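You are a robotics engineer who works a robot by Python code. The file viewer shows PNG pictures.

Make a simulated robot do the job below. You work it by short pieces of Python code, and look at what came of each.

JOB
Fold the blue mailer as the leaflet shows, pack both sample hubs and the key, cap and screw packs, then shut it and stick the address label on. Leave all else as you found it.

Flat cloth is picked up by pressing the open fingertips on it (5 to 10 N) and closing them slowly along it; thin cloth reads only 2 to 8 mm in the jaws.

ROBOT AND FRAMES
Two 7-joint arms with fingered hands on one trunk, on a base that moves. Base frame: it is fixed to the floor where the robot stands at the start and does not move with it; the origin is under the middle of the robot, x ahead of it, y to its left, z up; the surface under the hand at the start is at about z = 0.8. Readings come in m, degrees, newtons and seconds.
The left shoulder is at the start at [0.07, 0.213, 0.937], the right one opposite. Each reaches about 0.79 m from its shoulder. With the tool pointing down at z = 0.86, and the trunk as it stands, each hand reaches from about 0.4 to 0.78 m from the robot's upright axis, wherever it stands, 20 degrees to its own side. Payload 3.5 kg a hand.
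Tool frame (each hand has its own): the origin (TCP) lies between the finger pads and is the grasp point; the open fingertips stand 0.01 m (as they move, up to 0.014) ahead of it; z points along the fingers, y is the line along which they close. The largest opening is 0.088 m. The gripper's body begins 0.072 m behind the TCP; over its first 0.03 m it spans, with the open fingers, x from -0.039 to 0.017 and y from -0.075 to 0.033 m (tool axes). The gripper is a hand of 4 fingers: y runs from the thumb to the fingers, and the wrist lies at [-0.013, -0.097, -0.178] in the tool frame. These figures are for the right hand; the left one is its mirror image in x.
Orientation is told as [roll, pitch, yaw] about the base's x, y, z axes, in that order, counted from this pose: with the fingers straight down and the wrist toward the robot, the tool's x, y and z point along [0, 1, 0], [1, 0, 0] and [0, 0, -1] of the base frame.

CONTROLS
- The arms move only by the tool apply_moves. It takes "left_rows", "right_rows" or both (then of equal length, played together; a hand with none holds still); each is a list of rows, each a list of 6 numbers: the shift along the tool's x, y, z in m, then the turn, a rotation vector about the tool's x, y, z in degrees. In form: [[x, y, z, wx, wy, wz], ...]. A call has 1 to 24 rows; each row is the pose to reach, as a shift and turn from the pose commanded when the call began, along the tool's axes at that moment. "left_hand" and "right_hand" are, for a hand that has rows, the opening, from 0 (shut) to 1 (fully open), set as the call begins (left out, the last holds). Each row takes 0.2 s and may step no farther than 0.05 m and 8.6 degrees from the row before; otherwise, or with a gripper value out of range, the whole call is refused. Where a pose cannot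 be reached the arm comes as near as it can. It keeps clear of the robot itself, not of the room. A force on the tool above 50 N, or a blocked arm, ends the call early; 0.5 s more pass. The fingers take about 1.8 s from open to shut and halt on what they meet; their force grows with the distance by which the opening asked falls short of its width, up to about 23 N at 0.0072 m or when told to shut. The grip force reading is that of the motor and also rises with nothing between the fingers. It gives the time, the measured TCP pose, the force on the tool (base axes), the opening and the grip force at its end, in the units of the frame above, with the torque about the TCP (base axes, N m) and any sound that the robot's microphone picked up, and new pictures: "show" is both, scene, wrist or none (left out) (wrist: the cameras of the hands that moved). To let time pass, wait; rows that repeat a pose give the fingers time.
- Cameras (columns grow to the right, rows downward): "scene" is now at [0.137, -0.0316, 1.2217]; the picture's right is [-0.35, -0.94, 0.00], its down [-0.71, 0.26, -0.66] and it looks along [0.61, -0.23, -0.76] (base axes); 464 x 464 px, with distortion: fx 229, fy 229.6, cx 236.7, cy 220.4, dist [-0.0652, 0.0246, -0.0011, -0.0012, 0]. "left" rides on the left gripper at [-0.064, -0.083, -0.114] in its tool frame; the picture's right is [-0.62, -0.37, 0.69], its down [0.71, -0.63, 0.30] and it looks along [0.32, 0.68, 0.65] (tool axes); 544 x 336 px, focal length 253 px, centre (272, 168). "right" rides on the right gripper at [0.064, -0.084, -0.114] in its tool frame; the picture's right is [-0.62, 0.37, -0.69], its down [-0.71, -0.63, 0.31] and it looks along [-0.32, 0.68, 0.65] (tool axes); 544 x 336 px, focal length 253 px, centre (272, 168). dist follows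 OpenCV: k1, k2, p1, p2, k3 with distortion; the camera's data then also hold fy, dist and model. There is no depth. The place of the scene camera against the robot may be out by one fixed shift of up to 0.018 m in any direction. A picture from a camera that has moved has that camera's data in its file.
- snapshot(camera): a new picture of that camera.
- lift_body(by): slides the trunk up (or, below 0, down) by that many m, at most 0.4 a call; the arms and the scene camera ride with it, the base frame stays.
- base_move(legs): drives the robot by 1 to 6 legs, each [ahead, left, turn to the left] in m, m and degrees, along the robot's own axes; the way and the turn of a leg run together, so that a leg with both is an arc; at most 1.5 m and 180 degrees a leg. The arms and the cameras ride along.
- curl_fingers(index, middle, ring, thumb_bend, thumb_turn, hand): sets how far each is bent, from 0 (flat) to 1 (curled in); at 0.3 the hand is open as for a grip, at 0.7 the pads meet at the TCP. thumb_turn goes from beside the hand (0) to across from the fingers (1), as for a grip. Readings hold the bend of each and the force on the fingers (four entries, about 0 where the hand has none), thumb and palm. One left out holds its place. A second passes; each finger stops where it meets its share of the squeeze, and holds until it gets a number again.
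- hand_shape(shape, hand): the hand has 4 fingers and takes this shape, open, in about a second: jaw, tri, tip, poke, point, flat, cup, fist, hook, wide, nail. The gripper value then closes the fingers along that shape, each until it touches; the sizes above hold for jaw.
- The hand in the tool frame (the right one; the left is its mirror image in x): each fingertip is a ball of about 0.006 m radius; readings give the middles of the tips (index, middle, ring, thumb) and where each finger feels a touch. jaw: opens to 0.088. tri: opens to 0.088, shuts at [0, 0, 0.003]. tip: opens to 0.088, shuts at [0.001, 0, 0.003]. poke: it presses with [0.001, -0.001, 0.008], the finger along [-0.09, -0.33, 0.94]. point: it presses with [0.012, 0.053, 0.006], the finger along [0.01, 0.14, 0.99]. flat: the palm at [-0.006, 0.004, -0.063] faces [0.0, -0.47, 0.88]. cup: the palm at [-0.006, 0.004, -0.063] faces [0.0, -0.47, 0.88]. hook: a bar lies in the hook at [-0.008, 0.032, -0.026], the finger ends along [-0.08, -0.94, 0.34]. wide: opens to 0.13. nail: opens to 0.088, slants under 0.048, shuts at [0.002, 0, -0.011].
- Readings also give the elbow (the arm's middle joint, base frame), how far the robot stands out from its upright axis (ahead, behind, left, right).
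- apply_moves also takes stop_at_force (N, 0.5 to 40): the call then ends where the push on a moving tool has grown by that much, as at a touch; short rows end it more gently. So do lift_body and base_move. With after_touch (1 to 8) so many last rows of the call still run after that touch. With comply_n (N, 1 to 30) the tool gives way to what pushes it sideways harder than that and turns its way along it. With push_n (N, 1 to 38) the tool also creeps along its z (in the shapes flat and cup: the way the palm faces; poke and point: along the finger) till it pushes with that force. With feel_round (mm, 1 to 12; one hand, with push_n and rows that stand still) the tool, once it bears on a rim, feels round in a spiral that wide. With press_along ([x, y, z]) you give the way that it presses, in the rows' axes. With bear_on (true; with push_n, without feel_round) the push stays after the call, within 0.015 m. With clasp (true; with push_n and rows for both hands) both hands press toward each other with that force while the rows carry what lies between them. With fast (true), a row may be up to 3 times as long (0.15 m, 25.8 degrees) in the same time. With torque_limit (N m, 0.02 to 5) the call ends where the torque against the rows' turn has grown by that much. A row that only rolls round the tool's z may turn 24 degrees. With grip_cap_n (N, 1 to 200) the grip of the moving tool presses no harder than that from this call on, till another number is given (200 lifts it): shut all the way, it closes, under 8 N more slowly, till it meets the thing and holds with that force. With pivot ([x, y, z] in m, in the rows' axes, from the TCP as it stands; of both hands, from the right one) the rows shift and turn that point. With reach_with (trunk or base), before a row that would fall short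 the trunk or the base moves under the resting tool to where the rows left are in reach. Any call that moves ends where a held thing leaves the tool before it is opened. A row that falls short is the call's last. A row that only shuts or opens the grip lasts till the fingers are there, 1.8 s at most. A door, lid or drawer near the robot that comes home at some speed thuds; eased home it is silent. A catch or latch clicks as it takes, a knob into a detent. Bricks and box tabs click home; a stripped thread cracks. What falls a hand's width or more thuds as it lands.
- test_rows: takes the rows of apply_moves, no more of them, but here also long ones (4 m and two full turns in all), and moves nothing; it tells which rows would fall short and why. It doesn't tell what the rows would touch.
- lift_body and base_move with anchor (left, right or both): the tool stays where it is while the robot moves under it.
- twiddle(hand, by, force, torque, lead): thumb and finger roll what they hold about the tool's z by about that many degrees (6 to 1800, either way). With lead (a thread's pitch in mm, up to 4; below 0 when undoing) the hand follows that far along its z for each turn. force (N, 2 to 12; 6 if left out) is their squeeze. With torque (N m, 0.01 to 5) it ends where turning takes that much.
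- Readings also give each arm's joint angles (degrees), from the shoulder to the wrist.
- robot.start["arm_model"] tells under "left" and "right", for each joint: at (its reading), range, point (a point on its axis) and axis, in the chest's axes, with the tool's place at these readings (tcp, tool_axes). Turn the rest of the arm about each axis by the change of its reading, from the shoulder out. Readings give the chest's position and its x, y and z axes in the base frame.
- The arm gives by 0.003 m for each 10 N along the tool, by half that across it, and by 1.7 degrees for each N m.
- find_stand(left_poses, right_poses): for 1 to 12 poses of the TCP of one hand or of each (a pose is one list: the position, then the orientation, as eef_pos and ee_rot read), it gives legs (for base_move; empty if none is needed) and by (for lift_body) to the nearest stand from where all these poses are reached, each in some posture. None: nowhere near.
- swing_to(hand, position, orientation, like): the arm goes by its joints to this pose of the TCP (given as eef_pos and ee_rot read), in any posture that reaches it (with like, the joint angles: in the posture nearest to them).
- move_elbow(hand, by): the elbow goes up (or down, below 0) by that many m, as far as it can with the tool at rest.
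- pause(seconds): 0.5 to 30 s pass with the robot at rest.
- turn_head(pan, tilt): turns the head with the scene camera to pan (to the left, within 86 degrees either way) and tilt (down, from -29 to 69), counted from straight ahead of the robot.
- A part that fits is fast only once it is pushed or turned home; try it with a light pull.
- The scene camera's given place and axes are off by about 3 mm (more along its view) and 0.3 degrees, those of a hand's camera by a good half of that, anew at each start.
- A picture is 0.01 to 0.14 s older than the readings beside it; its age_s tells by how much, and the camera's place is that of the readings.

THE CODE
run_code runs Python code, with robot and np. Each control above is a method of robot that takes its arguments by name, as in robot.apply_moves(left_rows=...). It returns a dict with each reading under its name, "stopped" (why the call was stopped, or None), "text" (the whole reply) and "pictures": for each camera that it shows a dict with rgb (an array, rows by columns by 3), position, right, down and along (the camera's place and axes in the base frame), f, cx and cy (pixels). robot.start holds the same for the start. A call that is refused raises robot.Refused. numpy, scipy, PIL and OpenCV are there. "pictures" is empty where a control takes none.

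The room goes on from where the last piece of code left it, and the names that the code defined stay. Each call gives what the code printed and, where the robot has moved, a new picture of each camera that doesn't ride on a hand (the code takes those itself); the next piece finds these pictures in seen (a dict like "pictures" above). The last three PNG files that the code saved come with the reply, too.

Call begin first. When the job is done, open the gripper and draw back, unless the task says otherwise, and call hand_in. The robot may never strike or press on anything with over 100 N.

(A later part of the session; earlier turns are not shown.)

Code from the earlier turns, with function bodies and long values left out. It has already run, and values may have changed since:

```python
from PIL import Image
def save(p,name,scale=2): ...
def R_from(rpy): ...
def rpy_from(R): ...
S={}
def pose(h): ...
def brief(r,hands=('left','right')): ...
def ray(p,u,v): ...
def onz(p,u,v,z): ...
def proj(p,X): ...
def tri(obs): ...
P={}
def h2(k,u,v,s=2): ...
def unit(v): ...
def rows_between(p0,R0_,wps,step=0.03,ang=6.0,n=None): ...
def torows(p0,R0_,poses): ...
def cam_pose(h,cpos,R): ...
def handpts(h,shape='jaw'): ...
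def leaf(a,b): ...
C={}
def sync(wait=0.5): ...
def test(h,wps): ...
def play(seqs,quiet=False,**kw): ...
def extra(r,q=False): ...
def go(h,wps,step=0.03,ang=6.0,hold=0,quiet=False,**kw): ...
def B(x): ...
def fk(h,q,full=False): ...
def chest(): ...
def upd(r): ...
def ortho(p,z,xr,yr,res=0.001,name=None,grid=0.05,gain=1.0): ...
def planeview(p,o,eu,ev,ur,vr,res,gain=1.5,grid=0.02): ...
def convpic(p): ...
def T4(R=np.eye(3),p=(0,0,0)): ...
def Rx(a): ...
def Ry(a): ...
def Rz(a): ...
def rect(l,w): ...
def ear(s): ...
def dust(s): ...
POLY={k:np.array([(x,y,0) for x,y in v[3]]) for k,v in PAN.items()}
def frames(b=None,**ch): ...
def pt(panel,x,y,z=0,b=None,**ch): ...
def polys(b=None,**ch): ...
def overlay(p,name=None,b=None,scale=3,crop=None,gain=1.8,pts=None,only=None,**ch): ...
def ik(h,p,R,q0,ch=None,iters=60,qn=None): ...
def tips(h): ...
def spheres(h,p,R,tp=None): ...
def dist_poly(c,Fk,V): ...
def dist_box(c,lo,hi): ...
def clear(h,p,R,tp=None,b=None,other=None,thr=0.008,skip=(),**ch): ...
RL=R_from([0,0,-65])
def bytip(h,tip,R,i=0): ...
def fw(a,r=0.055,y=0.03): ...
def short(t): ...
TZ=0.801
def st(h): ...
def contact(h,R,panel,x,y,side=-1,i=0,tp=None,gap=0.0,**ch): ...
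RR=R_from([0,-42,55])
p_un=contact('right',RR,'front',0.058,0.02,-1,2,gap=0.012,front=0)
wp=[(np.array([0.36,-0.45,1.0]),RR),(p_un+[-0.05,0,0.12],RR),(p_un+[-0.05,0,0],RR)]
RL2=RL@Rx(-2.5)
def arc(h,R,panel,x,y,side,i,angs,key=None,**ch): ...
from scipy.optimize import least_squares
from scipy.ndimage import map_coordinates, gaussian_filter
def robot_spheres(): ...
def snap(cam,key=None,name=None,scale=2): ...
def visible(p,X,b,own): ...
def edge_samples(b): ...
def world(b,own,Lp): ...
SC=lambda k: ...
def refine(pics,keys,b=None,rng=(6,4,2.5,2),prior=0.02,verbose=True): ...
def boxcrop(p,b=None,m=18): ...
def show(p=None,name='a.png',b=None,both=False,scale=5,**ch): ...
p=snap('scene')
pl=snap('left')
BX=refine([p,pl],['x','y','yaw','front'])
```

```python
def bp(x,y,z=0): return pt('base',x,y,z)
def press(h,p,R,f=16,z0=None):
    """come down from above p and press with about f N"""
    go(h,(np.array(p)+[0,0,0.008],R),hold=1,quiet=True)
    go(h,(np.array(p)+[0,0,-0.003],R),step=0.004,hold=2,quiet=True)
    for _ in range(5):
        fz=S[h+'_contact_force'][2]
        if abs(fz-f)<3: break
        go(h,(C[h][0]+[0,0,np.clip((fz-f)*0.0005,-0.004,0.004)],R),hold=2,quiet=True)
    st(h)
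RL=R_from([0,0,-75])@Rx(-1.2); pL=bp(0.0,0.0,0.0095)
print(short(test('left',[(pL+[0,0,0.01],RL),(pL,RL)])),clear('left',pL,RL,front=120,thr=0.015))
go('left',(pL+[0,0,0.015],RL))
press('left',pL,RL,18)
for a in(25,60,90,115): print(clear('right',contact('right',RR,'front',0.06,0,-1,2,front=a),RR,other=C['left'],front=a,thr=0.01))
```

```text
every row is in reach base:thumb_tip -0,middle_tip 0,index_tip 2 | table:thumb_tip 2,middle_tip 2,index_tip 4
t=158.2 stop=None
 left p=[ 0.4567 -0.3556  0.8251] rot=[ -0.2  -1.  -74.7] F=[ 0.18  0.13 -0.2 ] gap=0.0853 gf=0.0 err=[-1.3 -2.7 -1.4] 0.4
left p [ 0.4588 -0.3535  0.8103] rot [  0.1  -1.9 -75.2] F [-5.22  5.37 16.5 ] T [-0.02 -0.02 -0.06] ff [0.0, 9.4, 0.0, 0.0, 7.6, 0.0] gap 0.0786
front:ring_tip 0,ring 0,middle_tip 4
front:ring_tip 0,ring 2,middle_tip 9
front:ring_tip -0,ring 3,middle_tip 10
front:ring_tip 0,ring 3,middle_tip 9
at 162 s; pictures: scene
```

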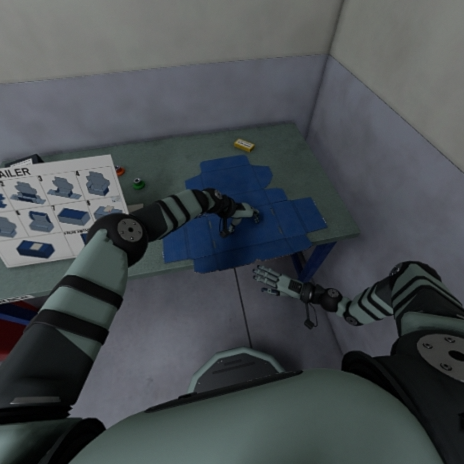

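```python
go('right',(contact('right',RR,'front',0.06,0,-1,2,gap=0.01,front=22),RR),quiet=True)
for a0,a1 in((22,45),(45,70),(70,90),(90,113)):
    r=go('right',arc('right',RR,'front',0.06,0.0,-1,2,np.linspace(a0,a1,4)),step=0.005,hold=3,quiet=True); st('right'); print('   L',S['left_contact_force'],S['left_finger forces'])
p=snap('scene');pl=snap('left');BX['front']=112
BX=refine([p,pl],['x','y','yaw','front']); show(p,both=True);show(pl,'b.png')
```

```text
right p [ 0.2832 -0.3823  0.7695] rot [ -0.2 -41.8  55.4] F [-2.28 -0.3  -4.4 ] T [-0.08  0.13  0.01] ff [0.1, 0.1, 4.2, 0.1, 0.1, 0.0] gap 0.0802
   L [-0.93  2.37 17.7 ] [0.1, 9.6, 0.0, 0.0, 7.3, 0.0]
right p [ 0.3033 -0.3822  0.7893] rot [ -1.  -42.5  56. ] F [-4.61  0.2   0.4 ] T [ 0.   -0.35  0.05] ff [0.1, 1.0, 4.2, 0.0, 0.0, 0.0] gap 0.0802
   L [ 0.56  0.3  15.5 ] [0.1, 7.6, 0.1, 0.0, 7.9, 0.0]
right p [ 0.3257 -0.3801  0.7961] rot [ -2.  -44.   56.8] F [-5.41  0.15  9.4 ] T [ 0.22 -0.8   0.07] ff [0.0, 1.5, 16.6, 0.0, 0.0, 0.0] gap 0.0802
   L [ 1.7  -0.41 15.  ] [0.1, 7.5, 0.0, 0.1, 7.2, 0.0]
right p [ 0.351  -0.3788  0.7965] rot [ -1.8 -43.7  56.6] F [-1.31  2.2  10.1 ] T [ 0.1  -0.55  0.04] ff [0.0, 0.2, 16.0, 0.0, 0.0, 0.1] gap 0.0802
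   L [ 1.33  0.54 14.6 ] [0.0, 7.9, 0.0, 0.0, 7.2, 0.0]
fit: x=0.4567 y=-0.3547 yaw=2.8(0.1) front=106.5(0.5) | n 344 med 0.25
at 178 s; pictures: scene, b.png
```

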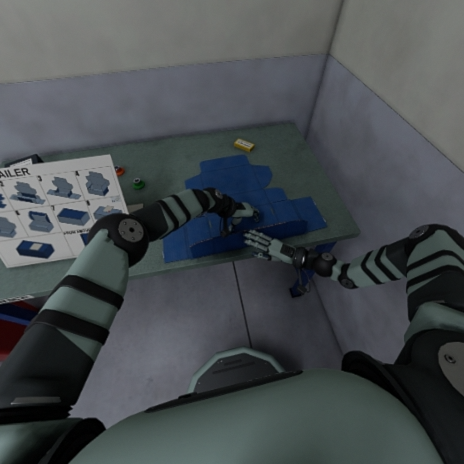

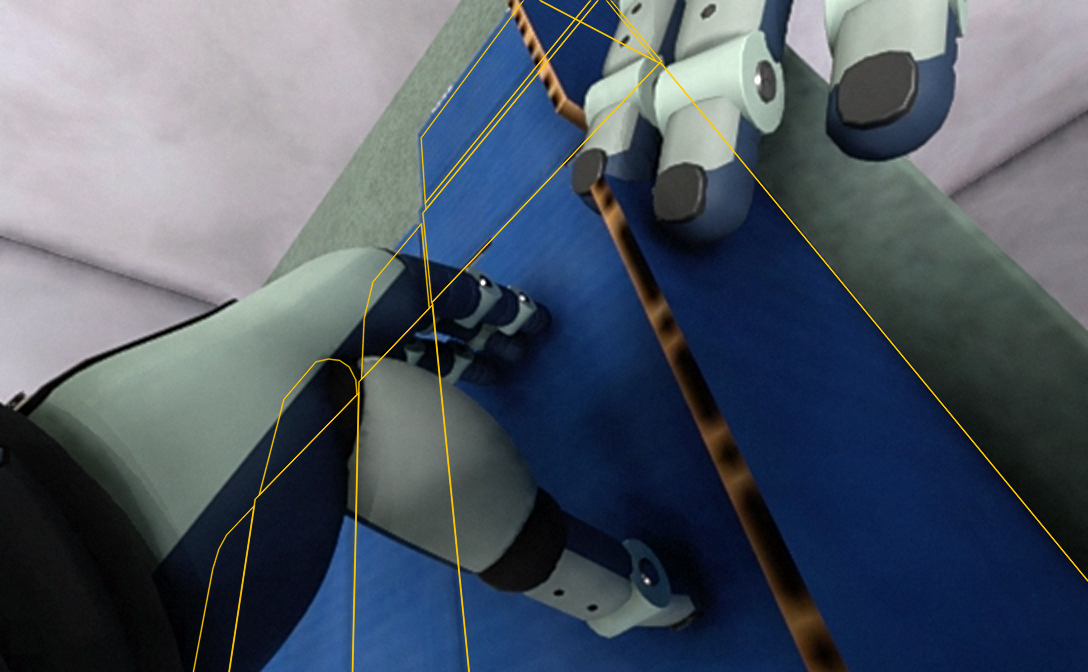

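```python
r=go('right',(C['right'][0]+[0,0,0.008],RR),step=0.004,hold=2,quiet=True); st('right')
r=go('right',(C['right'][0]+[-0.012,0,0.004],RR),step=0.004,hold=2,quiet=True); st('right')
r=go('right',(C['right'][0]+[-0.035,0,0.0],RR),step=0.006,hold=2,quiet=True); st('right')
p=snap('scene');pl=snap('left');BX['front']=85
BX=refine([p,pl],['x','y','yaw','front']); show(p,both=True);show(pl,'b.png')
```

```text
right p [ 0.349  -0.3793  0.8009] rot [ -1.1 -43.   55.9] F [-1.31 -0.03  4.9 ] T [ 0.07 -0.29 -0.01] ff [0.0, 0.0, 6.8, 0.1, 0.1, 0.1] gap 0.0802
right p [ 0.3358 -0.3809  0.8018] rot [ -0.5 -42.4  55.6] F [-0.41  0.03  2.2 ] T [-0.   -0.16  0.02] ff [0.0, 1.1, 5.4, 0.0, 0.0, 0.0] gap 0.0802
right p [ 0.3011 -0.3806  0.8017] rot [ -0.2 -42.1  55.3] F [ 0.16  0.23 -1.  ] T [-0.01  0.03 -0.03] ff [0.0, 0.0, 0.0, 0.0, 0.0, 0.0] gap 0.0802
fit: x=0.4577 y=-0.3546 yaw=2.7(0.0) front=74.9(0.3) | n 402 med 0.25
at 187 s; pictures: scene, b.png
```

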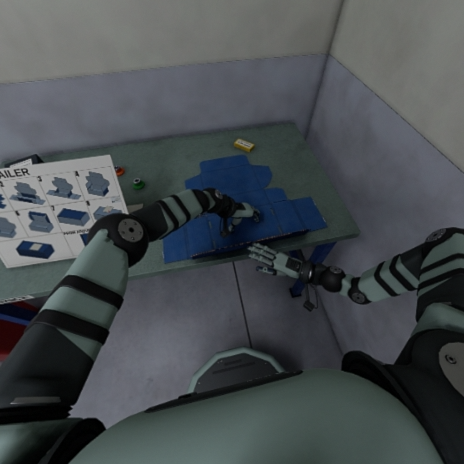

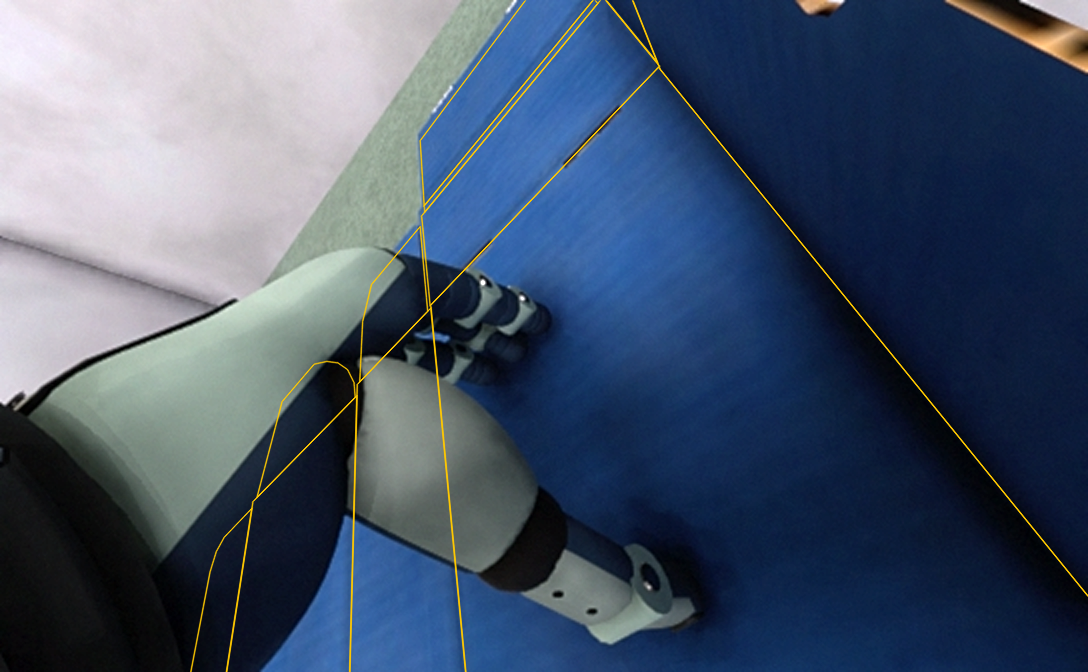

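```python
print(clear('left',*pose('left'),front=123,thr=0.012))
go('right',(contact('right',RR,'front',0.056,0.035,-1,2,gap=0.01,front=75),RR),quiet=True,hold=1)
for a0,a1 in((75,95),(95,110),(110,123)):
    r=go('right',arc('right',RR,'front',0.056,0.035,-1,2,np.linspace(a0,a1,4)),step=0.005,hold=3,quiet=True); st('right'); print('   L',S['left_contact_force'],S['left_finger forces'])
p=snap('scene');pl=snap('left');BX['front']=120
BX=refine([p,pl],['x','y','yaw','front']); show(pl,'b.png')
r=go('right',arc('right',RR,'front',0.056,0.035,-1,2,np.linspace(123,72,7)),step=0.006,hold=3,quiet=True); st('right')
p=snap('scene');pl=snap('left');BX['front']=87
BX=refine([p,pl],['x','y','yaw','front']); show(p,both=True);show(pl,'c.png')
```

```text
base:thumb_tip -0,middle_tip 0,index_tip 2 | table:thumb_tip 1,middle_tip 2,index_tip 4
right p [ 0.3311 -0.4183  0.7878] rot [ -0.4 -42.2  55.5] F [-2.54 -0.55 -0.5 ] T [ 0.02 -0.13  0.01] ff [0.1, 0.1, 1.8, 0.0, 0.0, 0.0] gap 0.0802
   L [ 0.02  2.75 16.4 ] [0.0, 8.5, 0.0, 0.0, 7.5, 0.0]
right p [ 0.3466 -0.4168  0.7874] rot [ -0.6 -42.4  55.7] F [-2.78 -0.9   0.7 ] T [ 0.09 -0.2   0.04] ff [0.1, 0.0, 2.7, 0.1, 0.0, 0.0] gap 0.0802
   L [ 0.91 -0.55 15.8 ] [0.0, 7.9, 0.1, 0.1, 7.4, 0.0]
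right p [ 0.357  -0.4175  0.7803] rot [ -0.7 -42.3  56. ] F [-3.07  1.28  1.4 ] T [-0.03 -0.28  0.09] ff [0.1, 0.1, 3.1, 0.0, 0.0, 0.1] gap 0.0802
   L [ 1.2   0.11 15.7 ] [0.0, 8.4, 0.0, 0.0, 7.4, 0.1]
fit: x=0.4563 y=-0.3544 yaw=2.6(0.1) front=120.2(0.3) | n 368 med 0.25
right p [ 0.3091 -0.4181  0.7786] rot [ -0.4 -42.1  55.4] F [0.32 0.46 0.5 ] T [ 0.02 -0.02 -0.04] ff [0.1, 0.0, 0.0, 0.0, 0.0, 0.0] gap 0.0802
fit: x=0.4576 y=-0.3542 yaw=2.5(0.0) front=88.9(0.1) | n 416 med 0.26
at 204 s; pictures: scene, b.png, c.png
```

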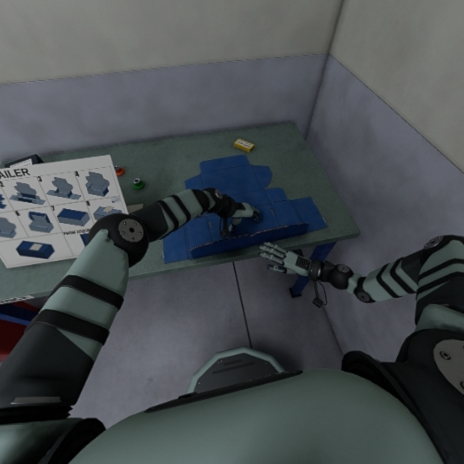

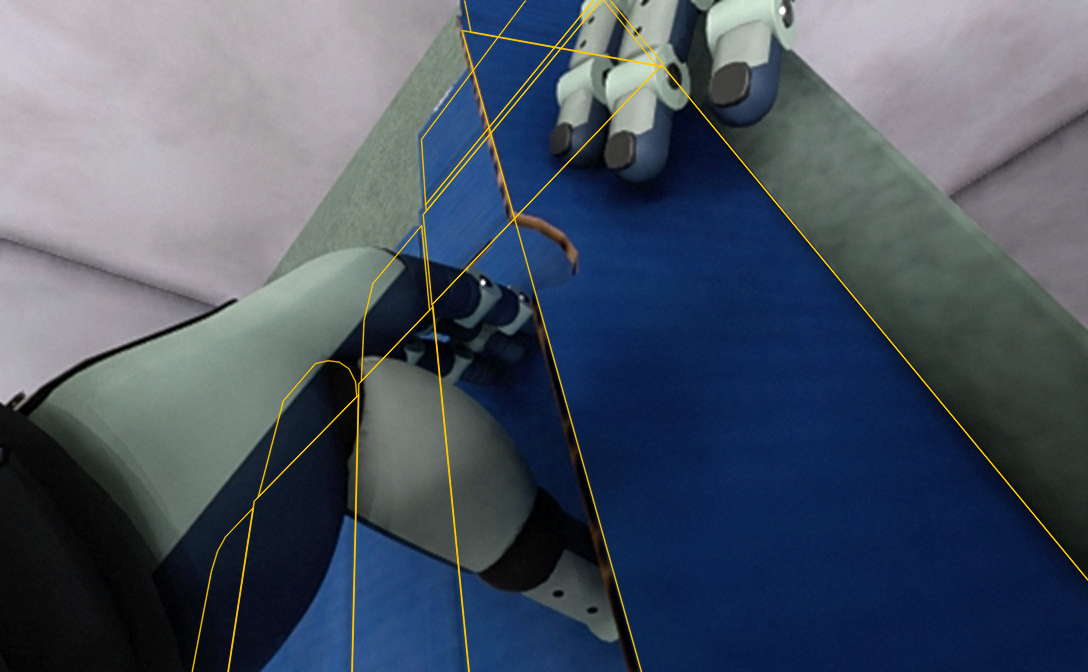

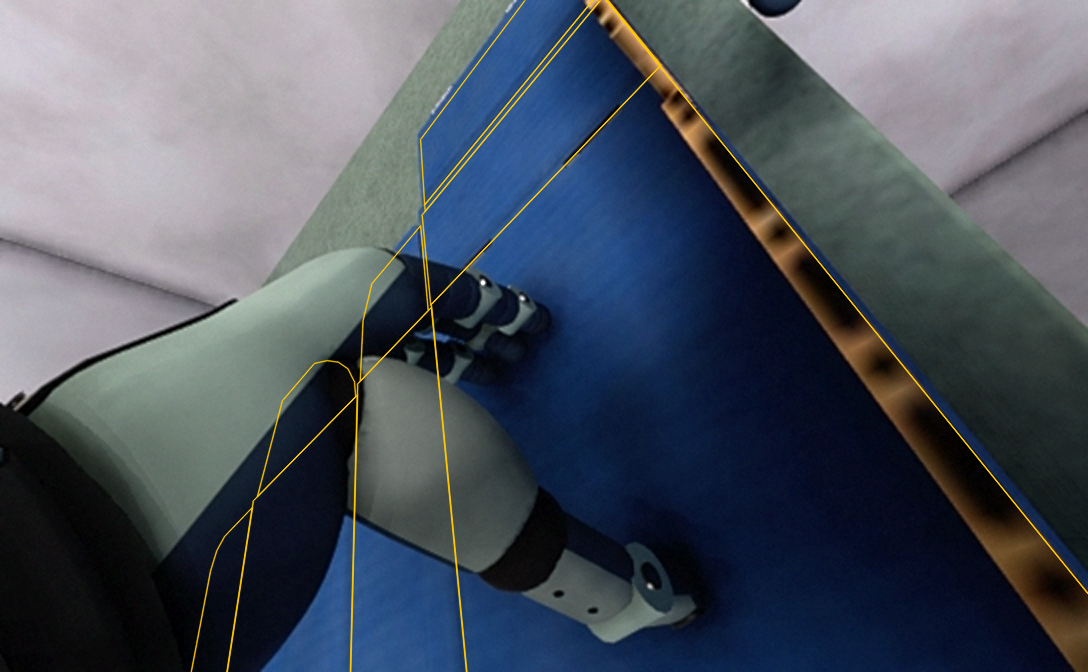

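```python
go('right',[(C['right'][0]+[-0.03,-0.03,0.0],RR),(np.array([0.28,-0.56,0.93]),RR),(np.array([0.42,-0.58,0.95]),R_from([0,-30,65]))],quiet=True)
go('left',(C['left'][0]+[0,0,0.0035],RL),hold=2,quiet=True); st('left')
def moved(h,dx,dy,dyaw):
    p,R=C[h];c=np.array([BX['x'],BX['y'],0])
    return c+[dx,dy,0]+Rz(dyaw)@(p-c),Rz(dyaw)@R
go('left',moved('left',-0.063,0.015,-2.5),step=0.006,hold=2); st('left')
BX.update(x=BX['x']-0.063,y=BX['y']+0.015,yaw=0)
p=snap('scene');pl=snap('left')
BX=refine([p,pl],['x','y','yaw','front']); show(p)
```

```text
left p [ 0.4588 -0.355   0.8123] rot [  0.2  -1.7 -75.2] F [ 0.12 -0.08 10.1 ] T [-0.17 -0.1  -0.08] ff [0.1, 7.2, 0.1, 0.0, 3.5, 0.0] gap 0.0757
t=214.0 stop=None
 left p=[ 0.3973 -0.3394  0.811 ] rot=[  0.1  -1.7 -77.6] F=[ 3.28  0.38 10.4 ] gap=0.077 gf=0.1 err=[ 2.3 -1.5  6.2] 0.5
left p [ 0.3973 -0.3394  0.811 ] rot [  0.1  -1.7 -77.6] F [ 3.28  0.38 10.4 ] T [ 0.22  0.02 -0.07] ff [0.0, 3.3, 0.0, 0.1, 7.4, 0.0] gap 0.077
fit: x=0.3965 y=-0.3561 yaw=0.2(0.2) front=90.7(1.0) | n 147 med 0.33
at 215 s; pictures: scene, a.png
```

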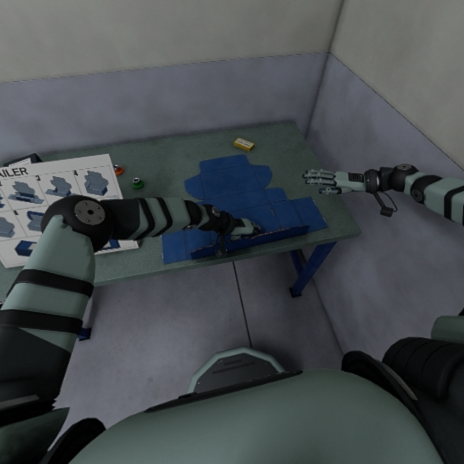

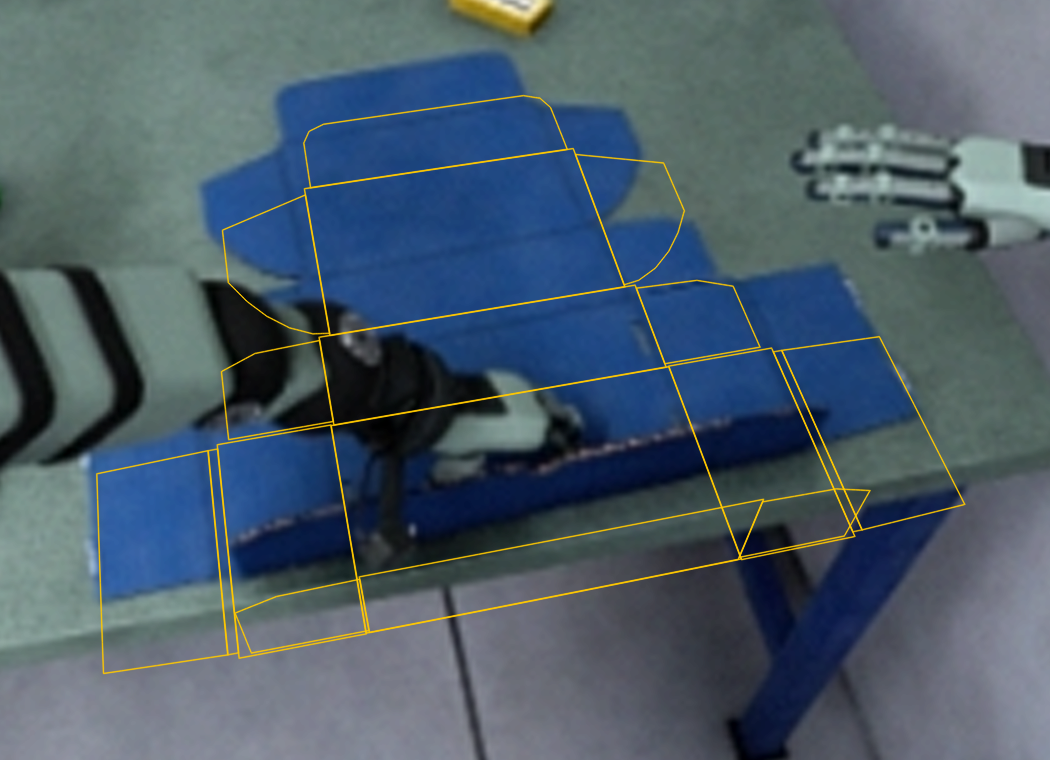

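```python
BX.update(x=0.4576,y=-0.3542,yaw=2.5,front=89)
go('left',[(C['left'][0]+[0.03,0,0.02],C['left'][1]),(C['left'][0]+[0.03,0,0.13],C['left'][1])],quiet=True)
RG=R_from([0,0,BX['yaw']]); pg=pt('front',0.055,-0.035)
go('left',(pg+[0,0,0.07],RG),hold=2,left_hand=0.45)
p=snap('scene');pl=snap('left')
BX=refine([p,pl],['x','y','yaw','front']); show(p);show(pl,'b.png')
print(tips('left'))
```

```text
t=222.3 stop=None
 left p=[ 0.377  -0.3237  0.9272] rot=[-0.1  0.3  2.3] F=[-0.66  0.29  0.1 ] gap=0.0395 gf=0.1 err=[-1.2 -1.1  0.2] 0.4
fit: x=0.4543 y=-0.3544 yaw=2.4(0.0) front=84.6(0.1) | n 467 med 0.26
[[-0.0055  0.0267  0.0036]
 [ 0.0092  0.0252  0.0031]
 [ 0.0225  0.0265  0.0013]
 [-0.0001 -0.0269  0.0029]]
at 222 s; pictures: scene, a.png, b.png
```

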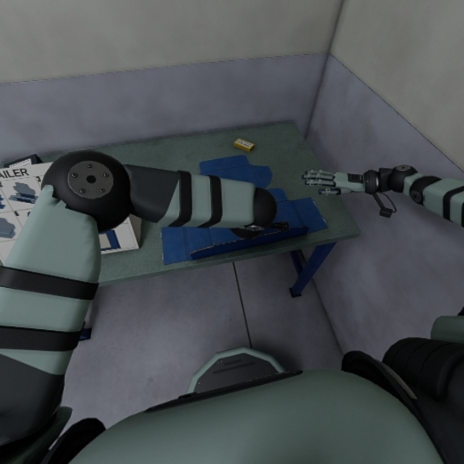

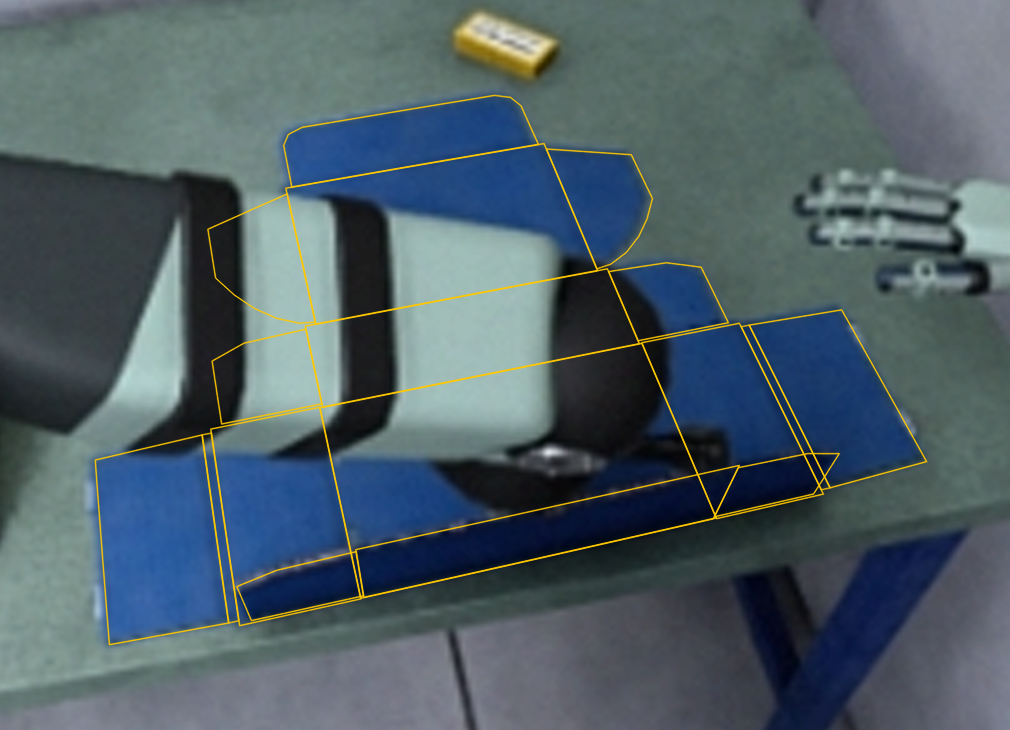

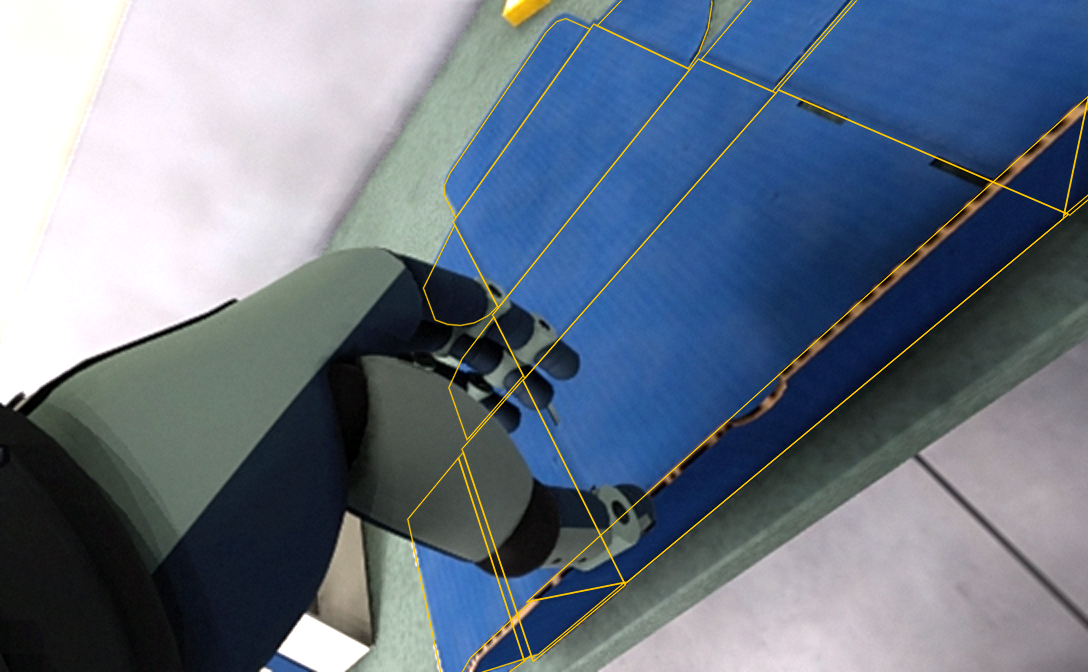

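```python
def grip(h,v,n=1,**kw):
    r=play({h:[C[h]]*n},quiet=True,**{h+'_hand':v},**kw); return r
pg=pt('front',0.055,-0.035)
RG=Rz(BX['yaw'])@R_from([0,-(90-BX['front']),0])
print(clear('left',pg,RG))
go('left',(pg,RG),step=0.01,hold=1,quiet=True)
grip('left',0.0,3,grip_cap_n=10); st('left')
d=(0.395-BX['x'],0.015,-BX['yaw'])
go('left',moved('left',*d),step=0.006,hold=2); st('left')
BX.update(x=BX['x']+d[0],y=BX['y']+d[1],yaw=0)
p=snap('scene');pl=snap('left')
BX=refine([p,pl],['x','y','yaw','front']); show(p);show(pl,'b.png')
```

```text
left p [ 0.3691 -0.3237  0.8579] rot [ 0.  -5.2  2.3] F [-0.84 -0.96 -0.1 ] T [ 0.02 -0.06 -0.01] ff [5.7, 3.3, 0.2, 0.1, 9.1, 0.1] gap 0.0001
t=229.5 stop=None
 left p=[ 0.3123 -0.3042  0.8578] rot=[ 0.1 -5.3  0.3] F=[0.18 0.13 1.2 ] gap=0.0001 gf=10.3 err=[-0.5  0.2  1. ] 0.3
left p [ 0.3123 -0.3042  0.8578] rot [ 0.1 -5.3  0.3] F [0.18 0.13 1.2 ] T [-0.01  0.01  0.01] ff [6.6, 3.8, 0.0, 0.0, 10.0, 0.0] gap 0.0001
fit: x=0.3945 y=-0.3358 yaw=2.0(0.0) front=82.7(0.1) | n 379 med 0.27
at 230 s; pictures: scene, a.png, b.png
```

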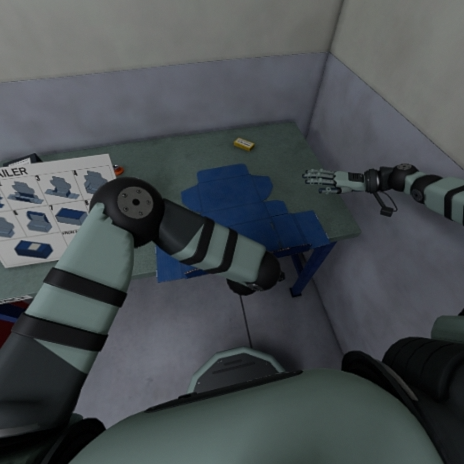

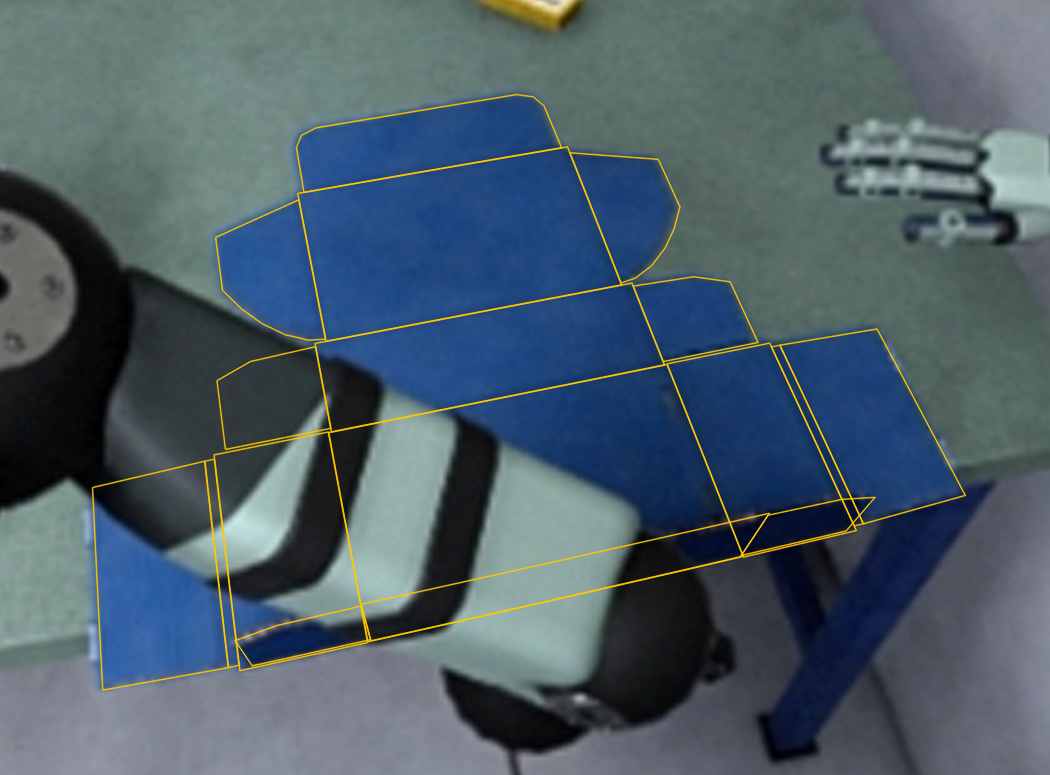

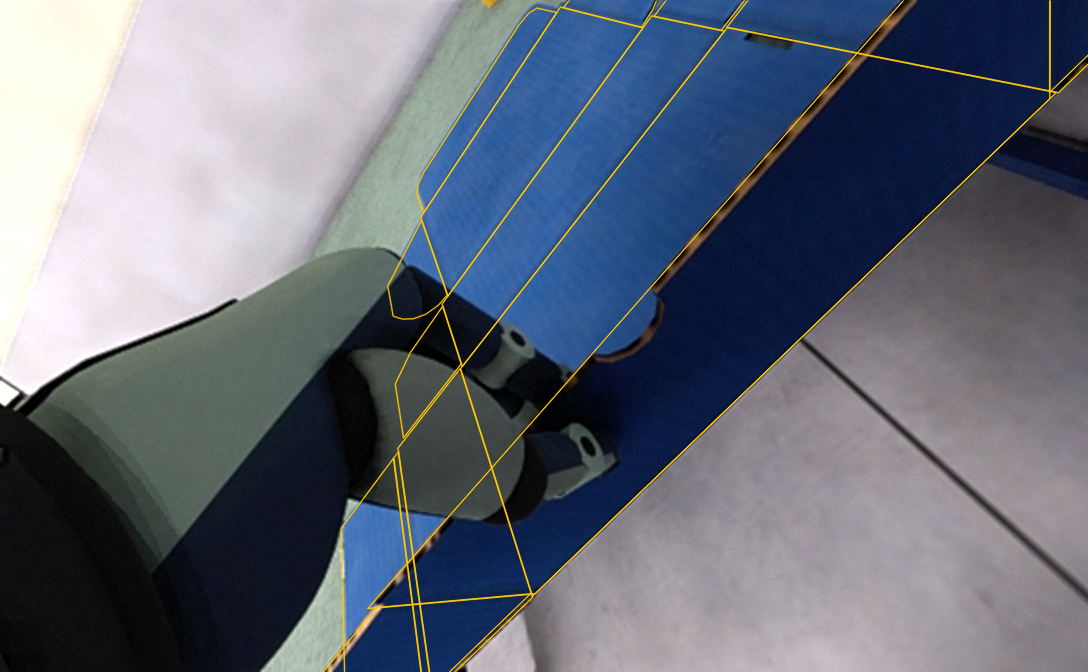

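```python
grip('left',0.45,3,grip_cap_n=200)
go('left',[(C['left'][0]+[0,0,0.07],C['left'][1]),(np.array([0.28,-0.10,0.95]),R_from([0,0,-45]))],quiet=True)
r=upd(robot.hand_shape(shape='poke',hand='left'))
go('left',[(np.array([0.22,-0.10,0.95]),R_from([0,0,-45]))],quiet=True)
go('right',[(np.array([0.36,-0.58,0.97]),R_from([0,-30,55]))],quiet=True)
r=upd(robot.base_move(legs=[[0.135,0,0]])); extra(r); r=upd(robot.lift_body(by=-0.02)); sync(); print(S['chest position'],S['stands out'],S['left_elbow'],S['right_elbow'])
r=upd(robot.turn_head(pan=-15,tilt=52))
p=snap('scene');pl=snap('left');pr=snap('right')
BX=refine([p,pl,pr],['x','y','yaw','front']); show(p);show(pr,'b.png')
```

```text
>> left hand out of reach, approached as far as the arm can: row 2 (row 2: joint 4 at its end (1 is at the shoulder); short by 0.02 m and 0.0 degrees)
[ 0.0394 -0.2341  1.1708] [0.525, 0.265, 0.52, 0.562] [0.27 0.22 1.25] [ 0.13 -0.74  1.16]
fit: x=0.3949 y=-0.3377 yaw=2.0(0.0) front=82.7(0.2) | n 683 med 0.47
at 242 s; pictures: scene, a.png, b.png
```

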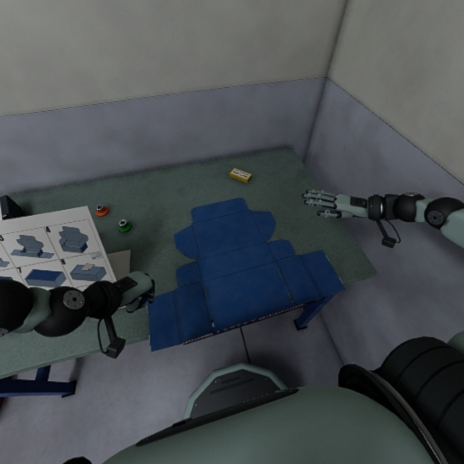

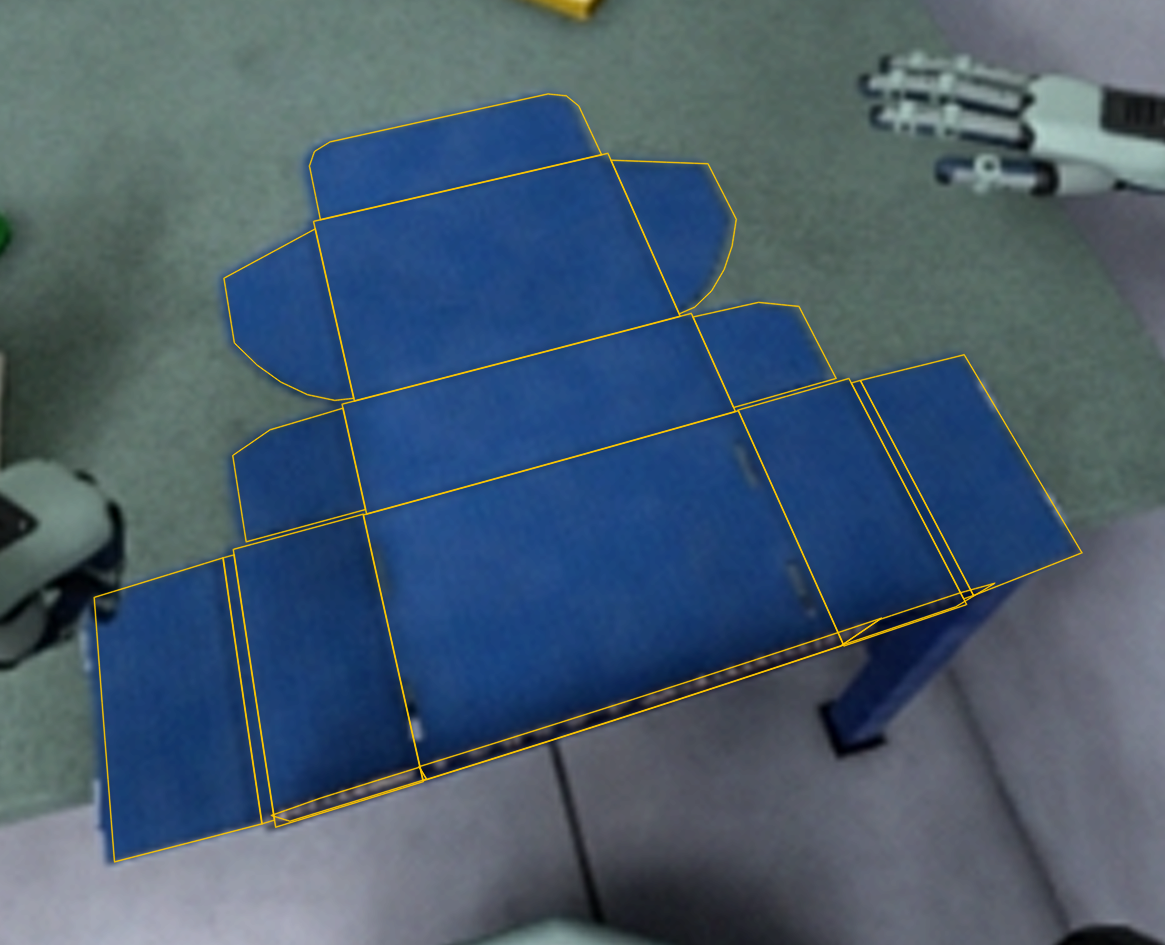

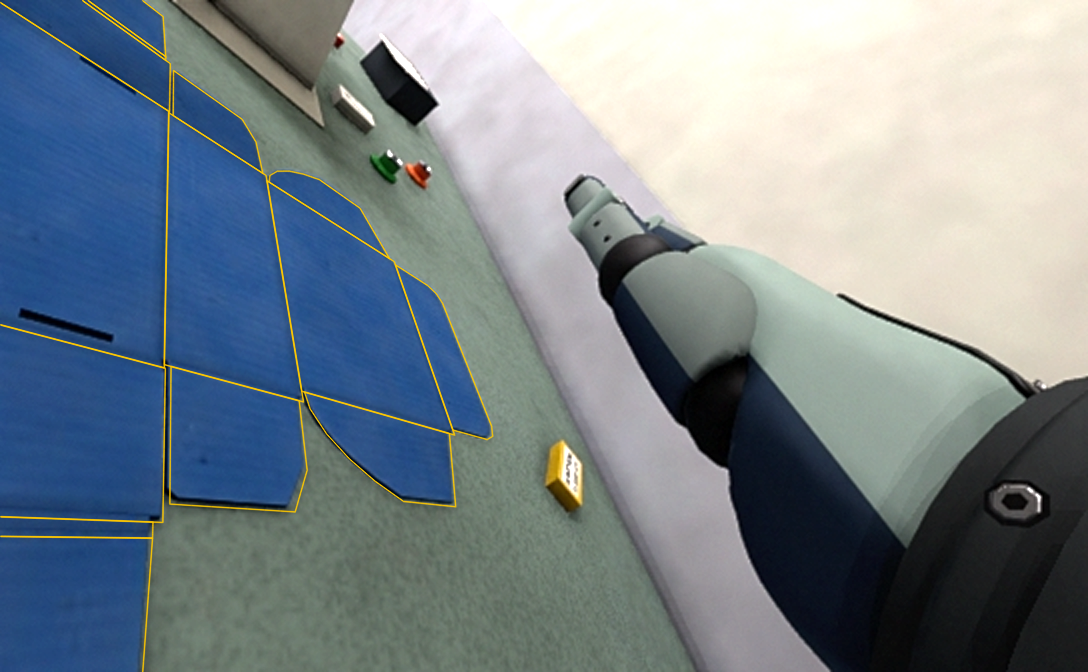

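```python
def tilted(a):
    b=dict(BX); c=np.array([b['x'],b['y'],b['z']]); e=np.array([0.356,b['y'],TZ]); c=e+Ry(-a)@(c-e); b.update(x=c[0],z=c[2],pitch=-a,back=-3 if a>3 else 0); return b
RP=R_from([0,0,-45])
def pk(a): return pt('iL',0.035,0.060,0.00675,b=tilted(a))
print(pk(0),pk(14))
wl=[(bytip('left',pk(0)+[0,0,0.03],RP),RP)]+[(bytip('left',pk(a),RP),RP) for a in(0,7,14)]
print(short(test('left',wl)),clear('left',*wl[1]),'||',clear('left',*wl[-1],b=tilted(14)))
bt=tilted(14); print(pt('dR',0.068,0.065,b=bt),pt('dR',0.068,0.119,b=bt),pt('eBR',0.072,0.06,b=bt))
for yaw,pit in((55,-25),(65,-25),(65,-20)):
    RR=R_from([0,pit,yaw]); d=Rz(yaw)@[1,0,0]
    tip=pt('dR',0.025,0.095,b=bt); tip[2]=0.822
    wr=[(bytip('right',tip-d*0.075+[0,0,0.06],RR,1),RR),(bytip('right',tip-d*0.075,RR,1),RR),(bytip('right',tip,RR,1),RR)]
    print(yaw,pit,short(test('right',wr)))
    for w in wr: print('   ',w[0],clear('right',*w,b=bt,thr=0.015),'// flat:',clear('right',*w,thr=0.01))
```

```text
[ 0.3267 -0.0994  0.8088] [ 0.3255 -0.0994  0.8034]
left hand would fall short: row 1, 2, 3, 4 (row 1: joint 4 at its end (1 is at the shoulder); short by 0.109 m and 0.0 degrees; another posture of the arm reaches the last pose; with reach_with the robot looks for a place from which the rows are in reach) iL:index_tip 0,index 4 || iL:index_tip 0,index 3
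[ 0.6136 -0.5093  0.8571] [ 0.6666 -0.5075  0.8674] [ 0.5335 -0.524   0.8415]
55 -25 every row is in reach
    [ 0.5492 -0.5815  0.8293]  // flat: 
    [ 0.5492 -0.5815  0.7693] table:thumb 13,index_tip 14,middle_tip 15 // flat: 
    [ 0.5922 -0.5201  0.7693] iR:cam -9 | dR:index 5,middle 9,ring 12 | table:thumb 13,index_tip 14,middle_tip 15 // flat: 
65 -25 every row is in reach
    [ 0.5708 -0.5958  0.8293]  // flat: 
    [ 0.5708 -0.5958  0.7693] table:thumb 13,index_tip 14,middle_tip 15 // flat: 
    [ 0.6025 -0.5278  0.7693] iR:cam -6 | dR:index 6,middle 11,ring 13 | table:thumb 13,index_tip 14,middle_tip 15 // flat: 
65 -20 every row is in reach
    [ 0.5689 -0.5997  0.8359]  // flat: 
    [ 0.5689 -0.5997  0.7759] table:middle_tip 15 // flat: 
    [ 0.6006 -0.5317  0.7759] iR:cam 9 | dR:index 3,middle 7,ring 10 | table:middle_tip 15 // flat:
at 242 s; pictures: scene
```

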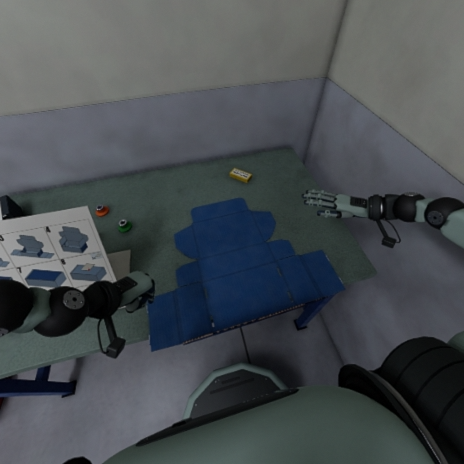

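```python
for rp in ([0,0,-70],[0,0,-90],[0,10,-90],[0,-15,-90]):
    RP=R_from(rp)
    wl=[(bytip('left',pk(0)+[0,0,0.1],RP),RP),(bytip('left',pk(0)+[0,0,0.03],RP),RP)]+[(bytip('left',pk(a),RP),RP) for a in(0,7,14)]
    print(rp,short(test('left',wl)),clear('left',*wl[2],thr=0.02),'||',clear('left',*wl[-1],b=tilted(14),thr=0.02))
for yaw,pit in((72,-20),(78,-20)):
    RR=R_from([0,pit,yaw]); d=Rz(yaw)@[1,0,0]
    tip=pt('dR',0.030,0.095,b=bt); tip[2]=0.818
    wr=[(bytip('right',tip-d*0.065+[0,0,0.06],RR,1),RR),(bytip('right',tip-d*0.065,RR,1),RR),(bytip('right',tip,RR,1),RR)]
    print(yaw,pit,short(test('right',wr)))
    for w in wr: print('   ',w[0],clear('right',*w,b=bt,thr=0.02),'// flat:',clear('right',*w,thr=0.01))
```

```text
[0, 0, -70] left hand would fall short: row 1, 2 (row 1: joint 4 at its end (1 is at the shoulder); short by 0.065 m and 22.0 degrees; another posture of the arm reaches the last pose; with reach_with the robot looks for a place from which the rows are in reach) iL:index_tip 0,index 4 || iL:index_tip 0,index 4
[0, 0, -90] every row is in reach iL:index_tip 0,index 4 || iL:index_tip 0,index 4
[0, 10, -90] every row is in reach eFL:index 15,palm 19 | sL:index 20 | iL:index_tip 0,index 3 || iL:index_tip 0,index 3
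[0, -15, -90] every row is in reach iL:index_tip 0,index 5 || iL:index_tip 0,index 5
72 -20 right hand would fall short: row 2 (row 2: the arm is stretched; short by 0.018 m and 0.0 degrees; another posture of the arm reaches the last pose; with reach_with the robot looks for a place from which the rows are in reach)
    [ 0.5891 -0.603   0.8319]  // flat: 
    [ 0.5891 -0.603   0.7719] table:middle_tip 11,index_tip 11,ring_tip 12 // flat: 
    [ 0.6092 -0.5412  0.7719] dR:index 7,middle 13,ring 15 | table:middle_tip 11,index_tip 11,ring_tip 12 // flat: dR:middle_tip 9,index_tip 9
78 -20 right hand would fall short: row 1, 2, 3 (row 1: the arm is stretched; short by 0.011 m and 2.0 degrees; the last pose is in reach with the trunk moved by -0.05 m; with reach_with the robot looks for a place from which the rows are in reach)
    [ 0.6033 -0.6078  0.8319]  // flat: 
    [ 0.6033 -0.6078  0.7719] table:middle_tip 11,index_tip 11,ring_tip 12 // flat: 
    [ 0.6168 -0.5442  0.7719] dR:index 8,middle 14,ring 16 | table:middle_tip 11,index_tip 11,ring_tip 12 // flat: dR:middle_tip 9,index_tip 9
at 242 s; pictures: scene
```

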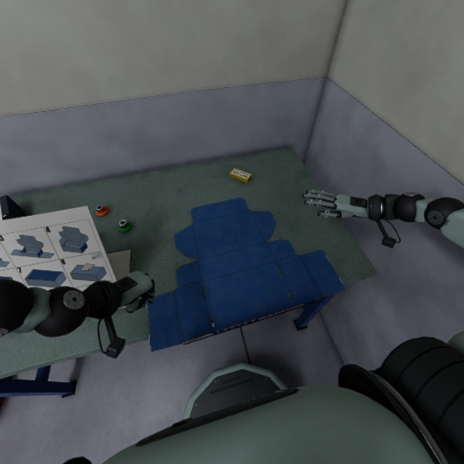

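```python
RP=R_from([0,0,-90]); RR=R_from([0,-19,66]); d=Rz(66)@[1,0,0]
tip=pt('dR',0.030,0.095,b=bt); tip[2]=0.818
wr=[(bytip('right',tip-d*0.065+[0,0,0.06],RR,1),RR),(bytip('right',tip-d*0.065,RR,1),RR),(bytip('right',tip,RR,1),RR)]
print(short(test('right',wr)))
go('right',wr[:2],step=0.02,hold=1); print(S['right_elbow'],S['stands out'])
go('left',[(bytip('left',pk(0)+[0,0,0.1],RP),RP),(bytip('left',pk(0)+[0,0,0.008],RP),RP)],hold=2)
go('left',[(bytip('left',pk(a),RP),RP) for a in(0,4,8,12)],step=0.0015,hold=3); st('left')
p=snap('scene');pr=snap('right');pl=snap('left')
b=refine([p,pr],['x','y','z','yaw','pitch','back'],b=tilted(12)); show(p,b=b);show(pr,'b.png',b=b)
```

```text
every row is in reach
t=245.8 stop=None
 right p=[ 0.5729 -0.5984  0.7733] rot=[  0.1 -19.   65.8] F=[-0.25 -0.86 -0.2 ] gap=0.0802 gf=0.0 err=[-2.3 -0.9  0. ] 0.2
[ 0.3  -0.65  1.08] [0.598, 0.265, 0.52, 0.568]
t=249.4 stop=None
 left p=[ 0.3286 -0.0975  0.8184] rot=[ -0.2  -0.1 -90. ] F=[-0.18 -0.13  0.4 ] gap=0.0002 gf=0.1 err=[ 0.1  0.4 -0.8] 0.2
t=252.5 stop=None
 left p=[ 0.3278 -0.0989  0.8064] rot=[ -0.3  -0.1 -90. ] F=[-0.01  1.22  3.5 ] gap=0.0002 gf=0.1 err=[ 0.4 -1.  -0.2] 0.3
left p [ 0.3278 -0.0989  0.8064] rot [ -0.3  -0.1 -90. ] F [-0.01  1.22  3.5 ] T [-0.04 -0.01  0.04] ff [3.8, 0.0, 0.1, 0.0, 0.0, 0.0] gap 0.0002
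fit: x=0.3913 y=-0.3344 z=0.8130 yaw=2.1(0.0) pitch=-6.0(0.2) back=-0.5(0.2) | n 409 med 0.4
at 253 s; pictures: scene, a.png, b.png
```

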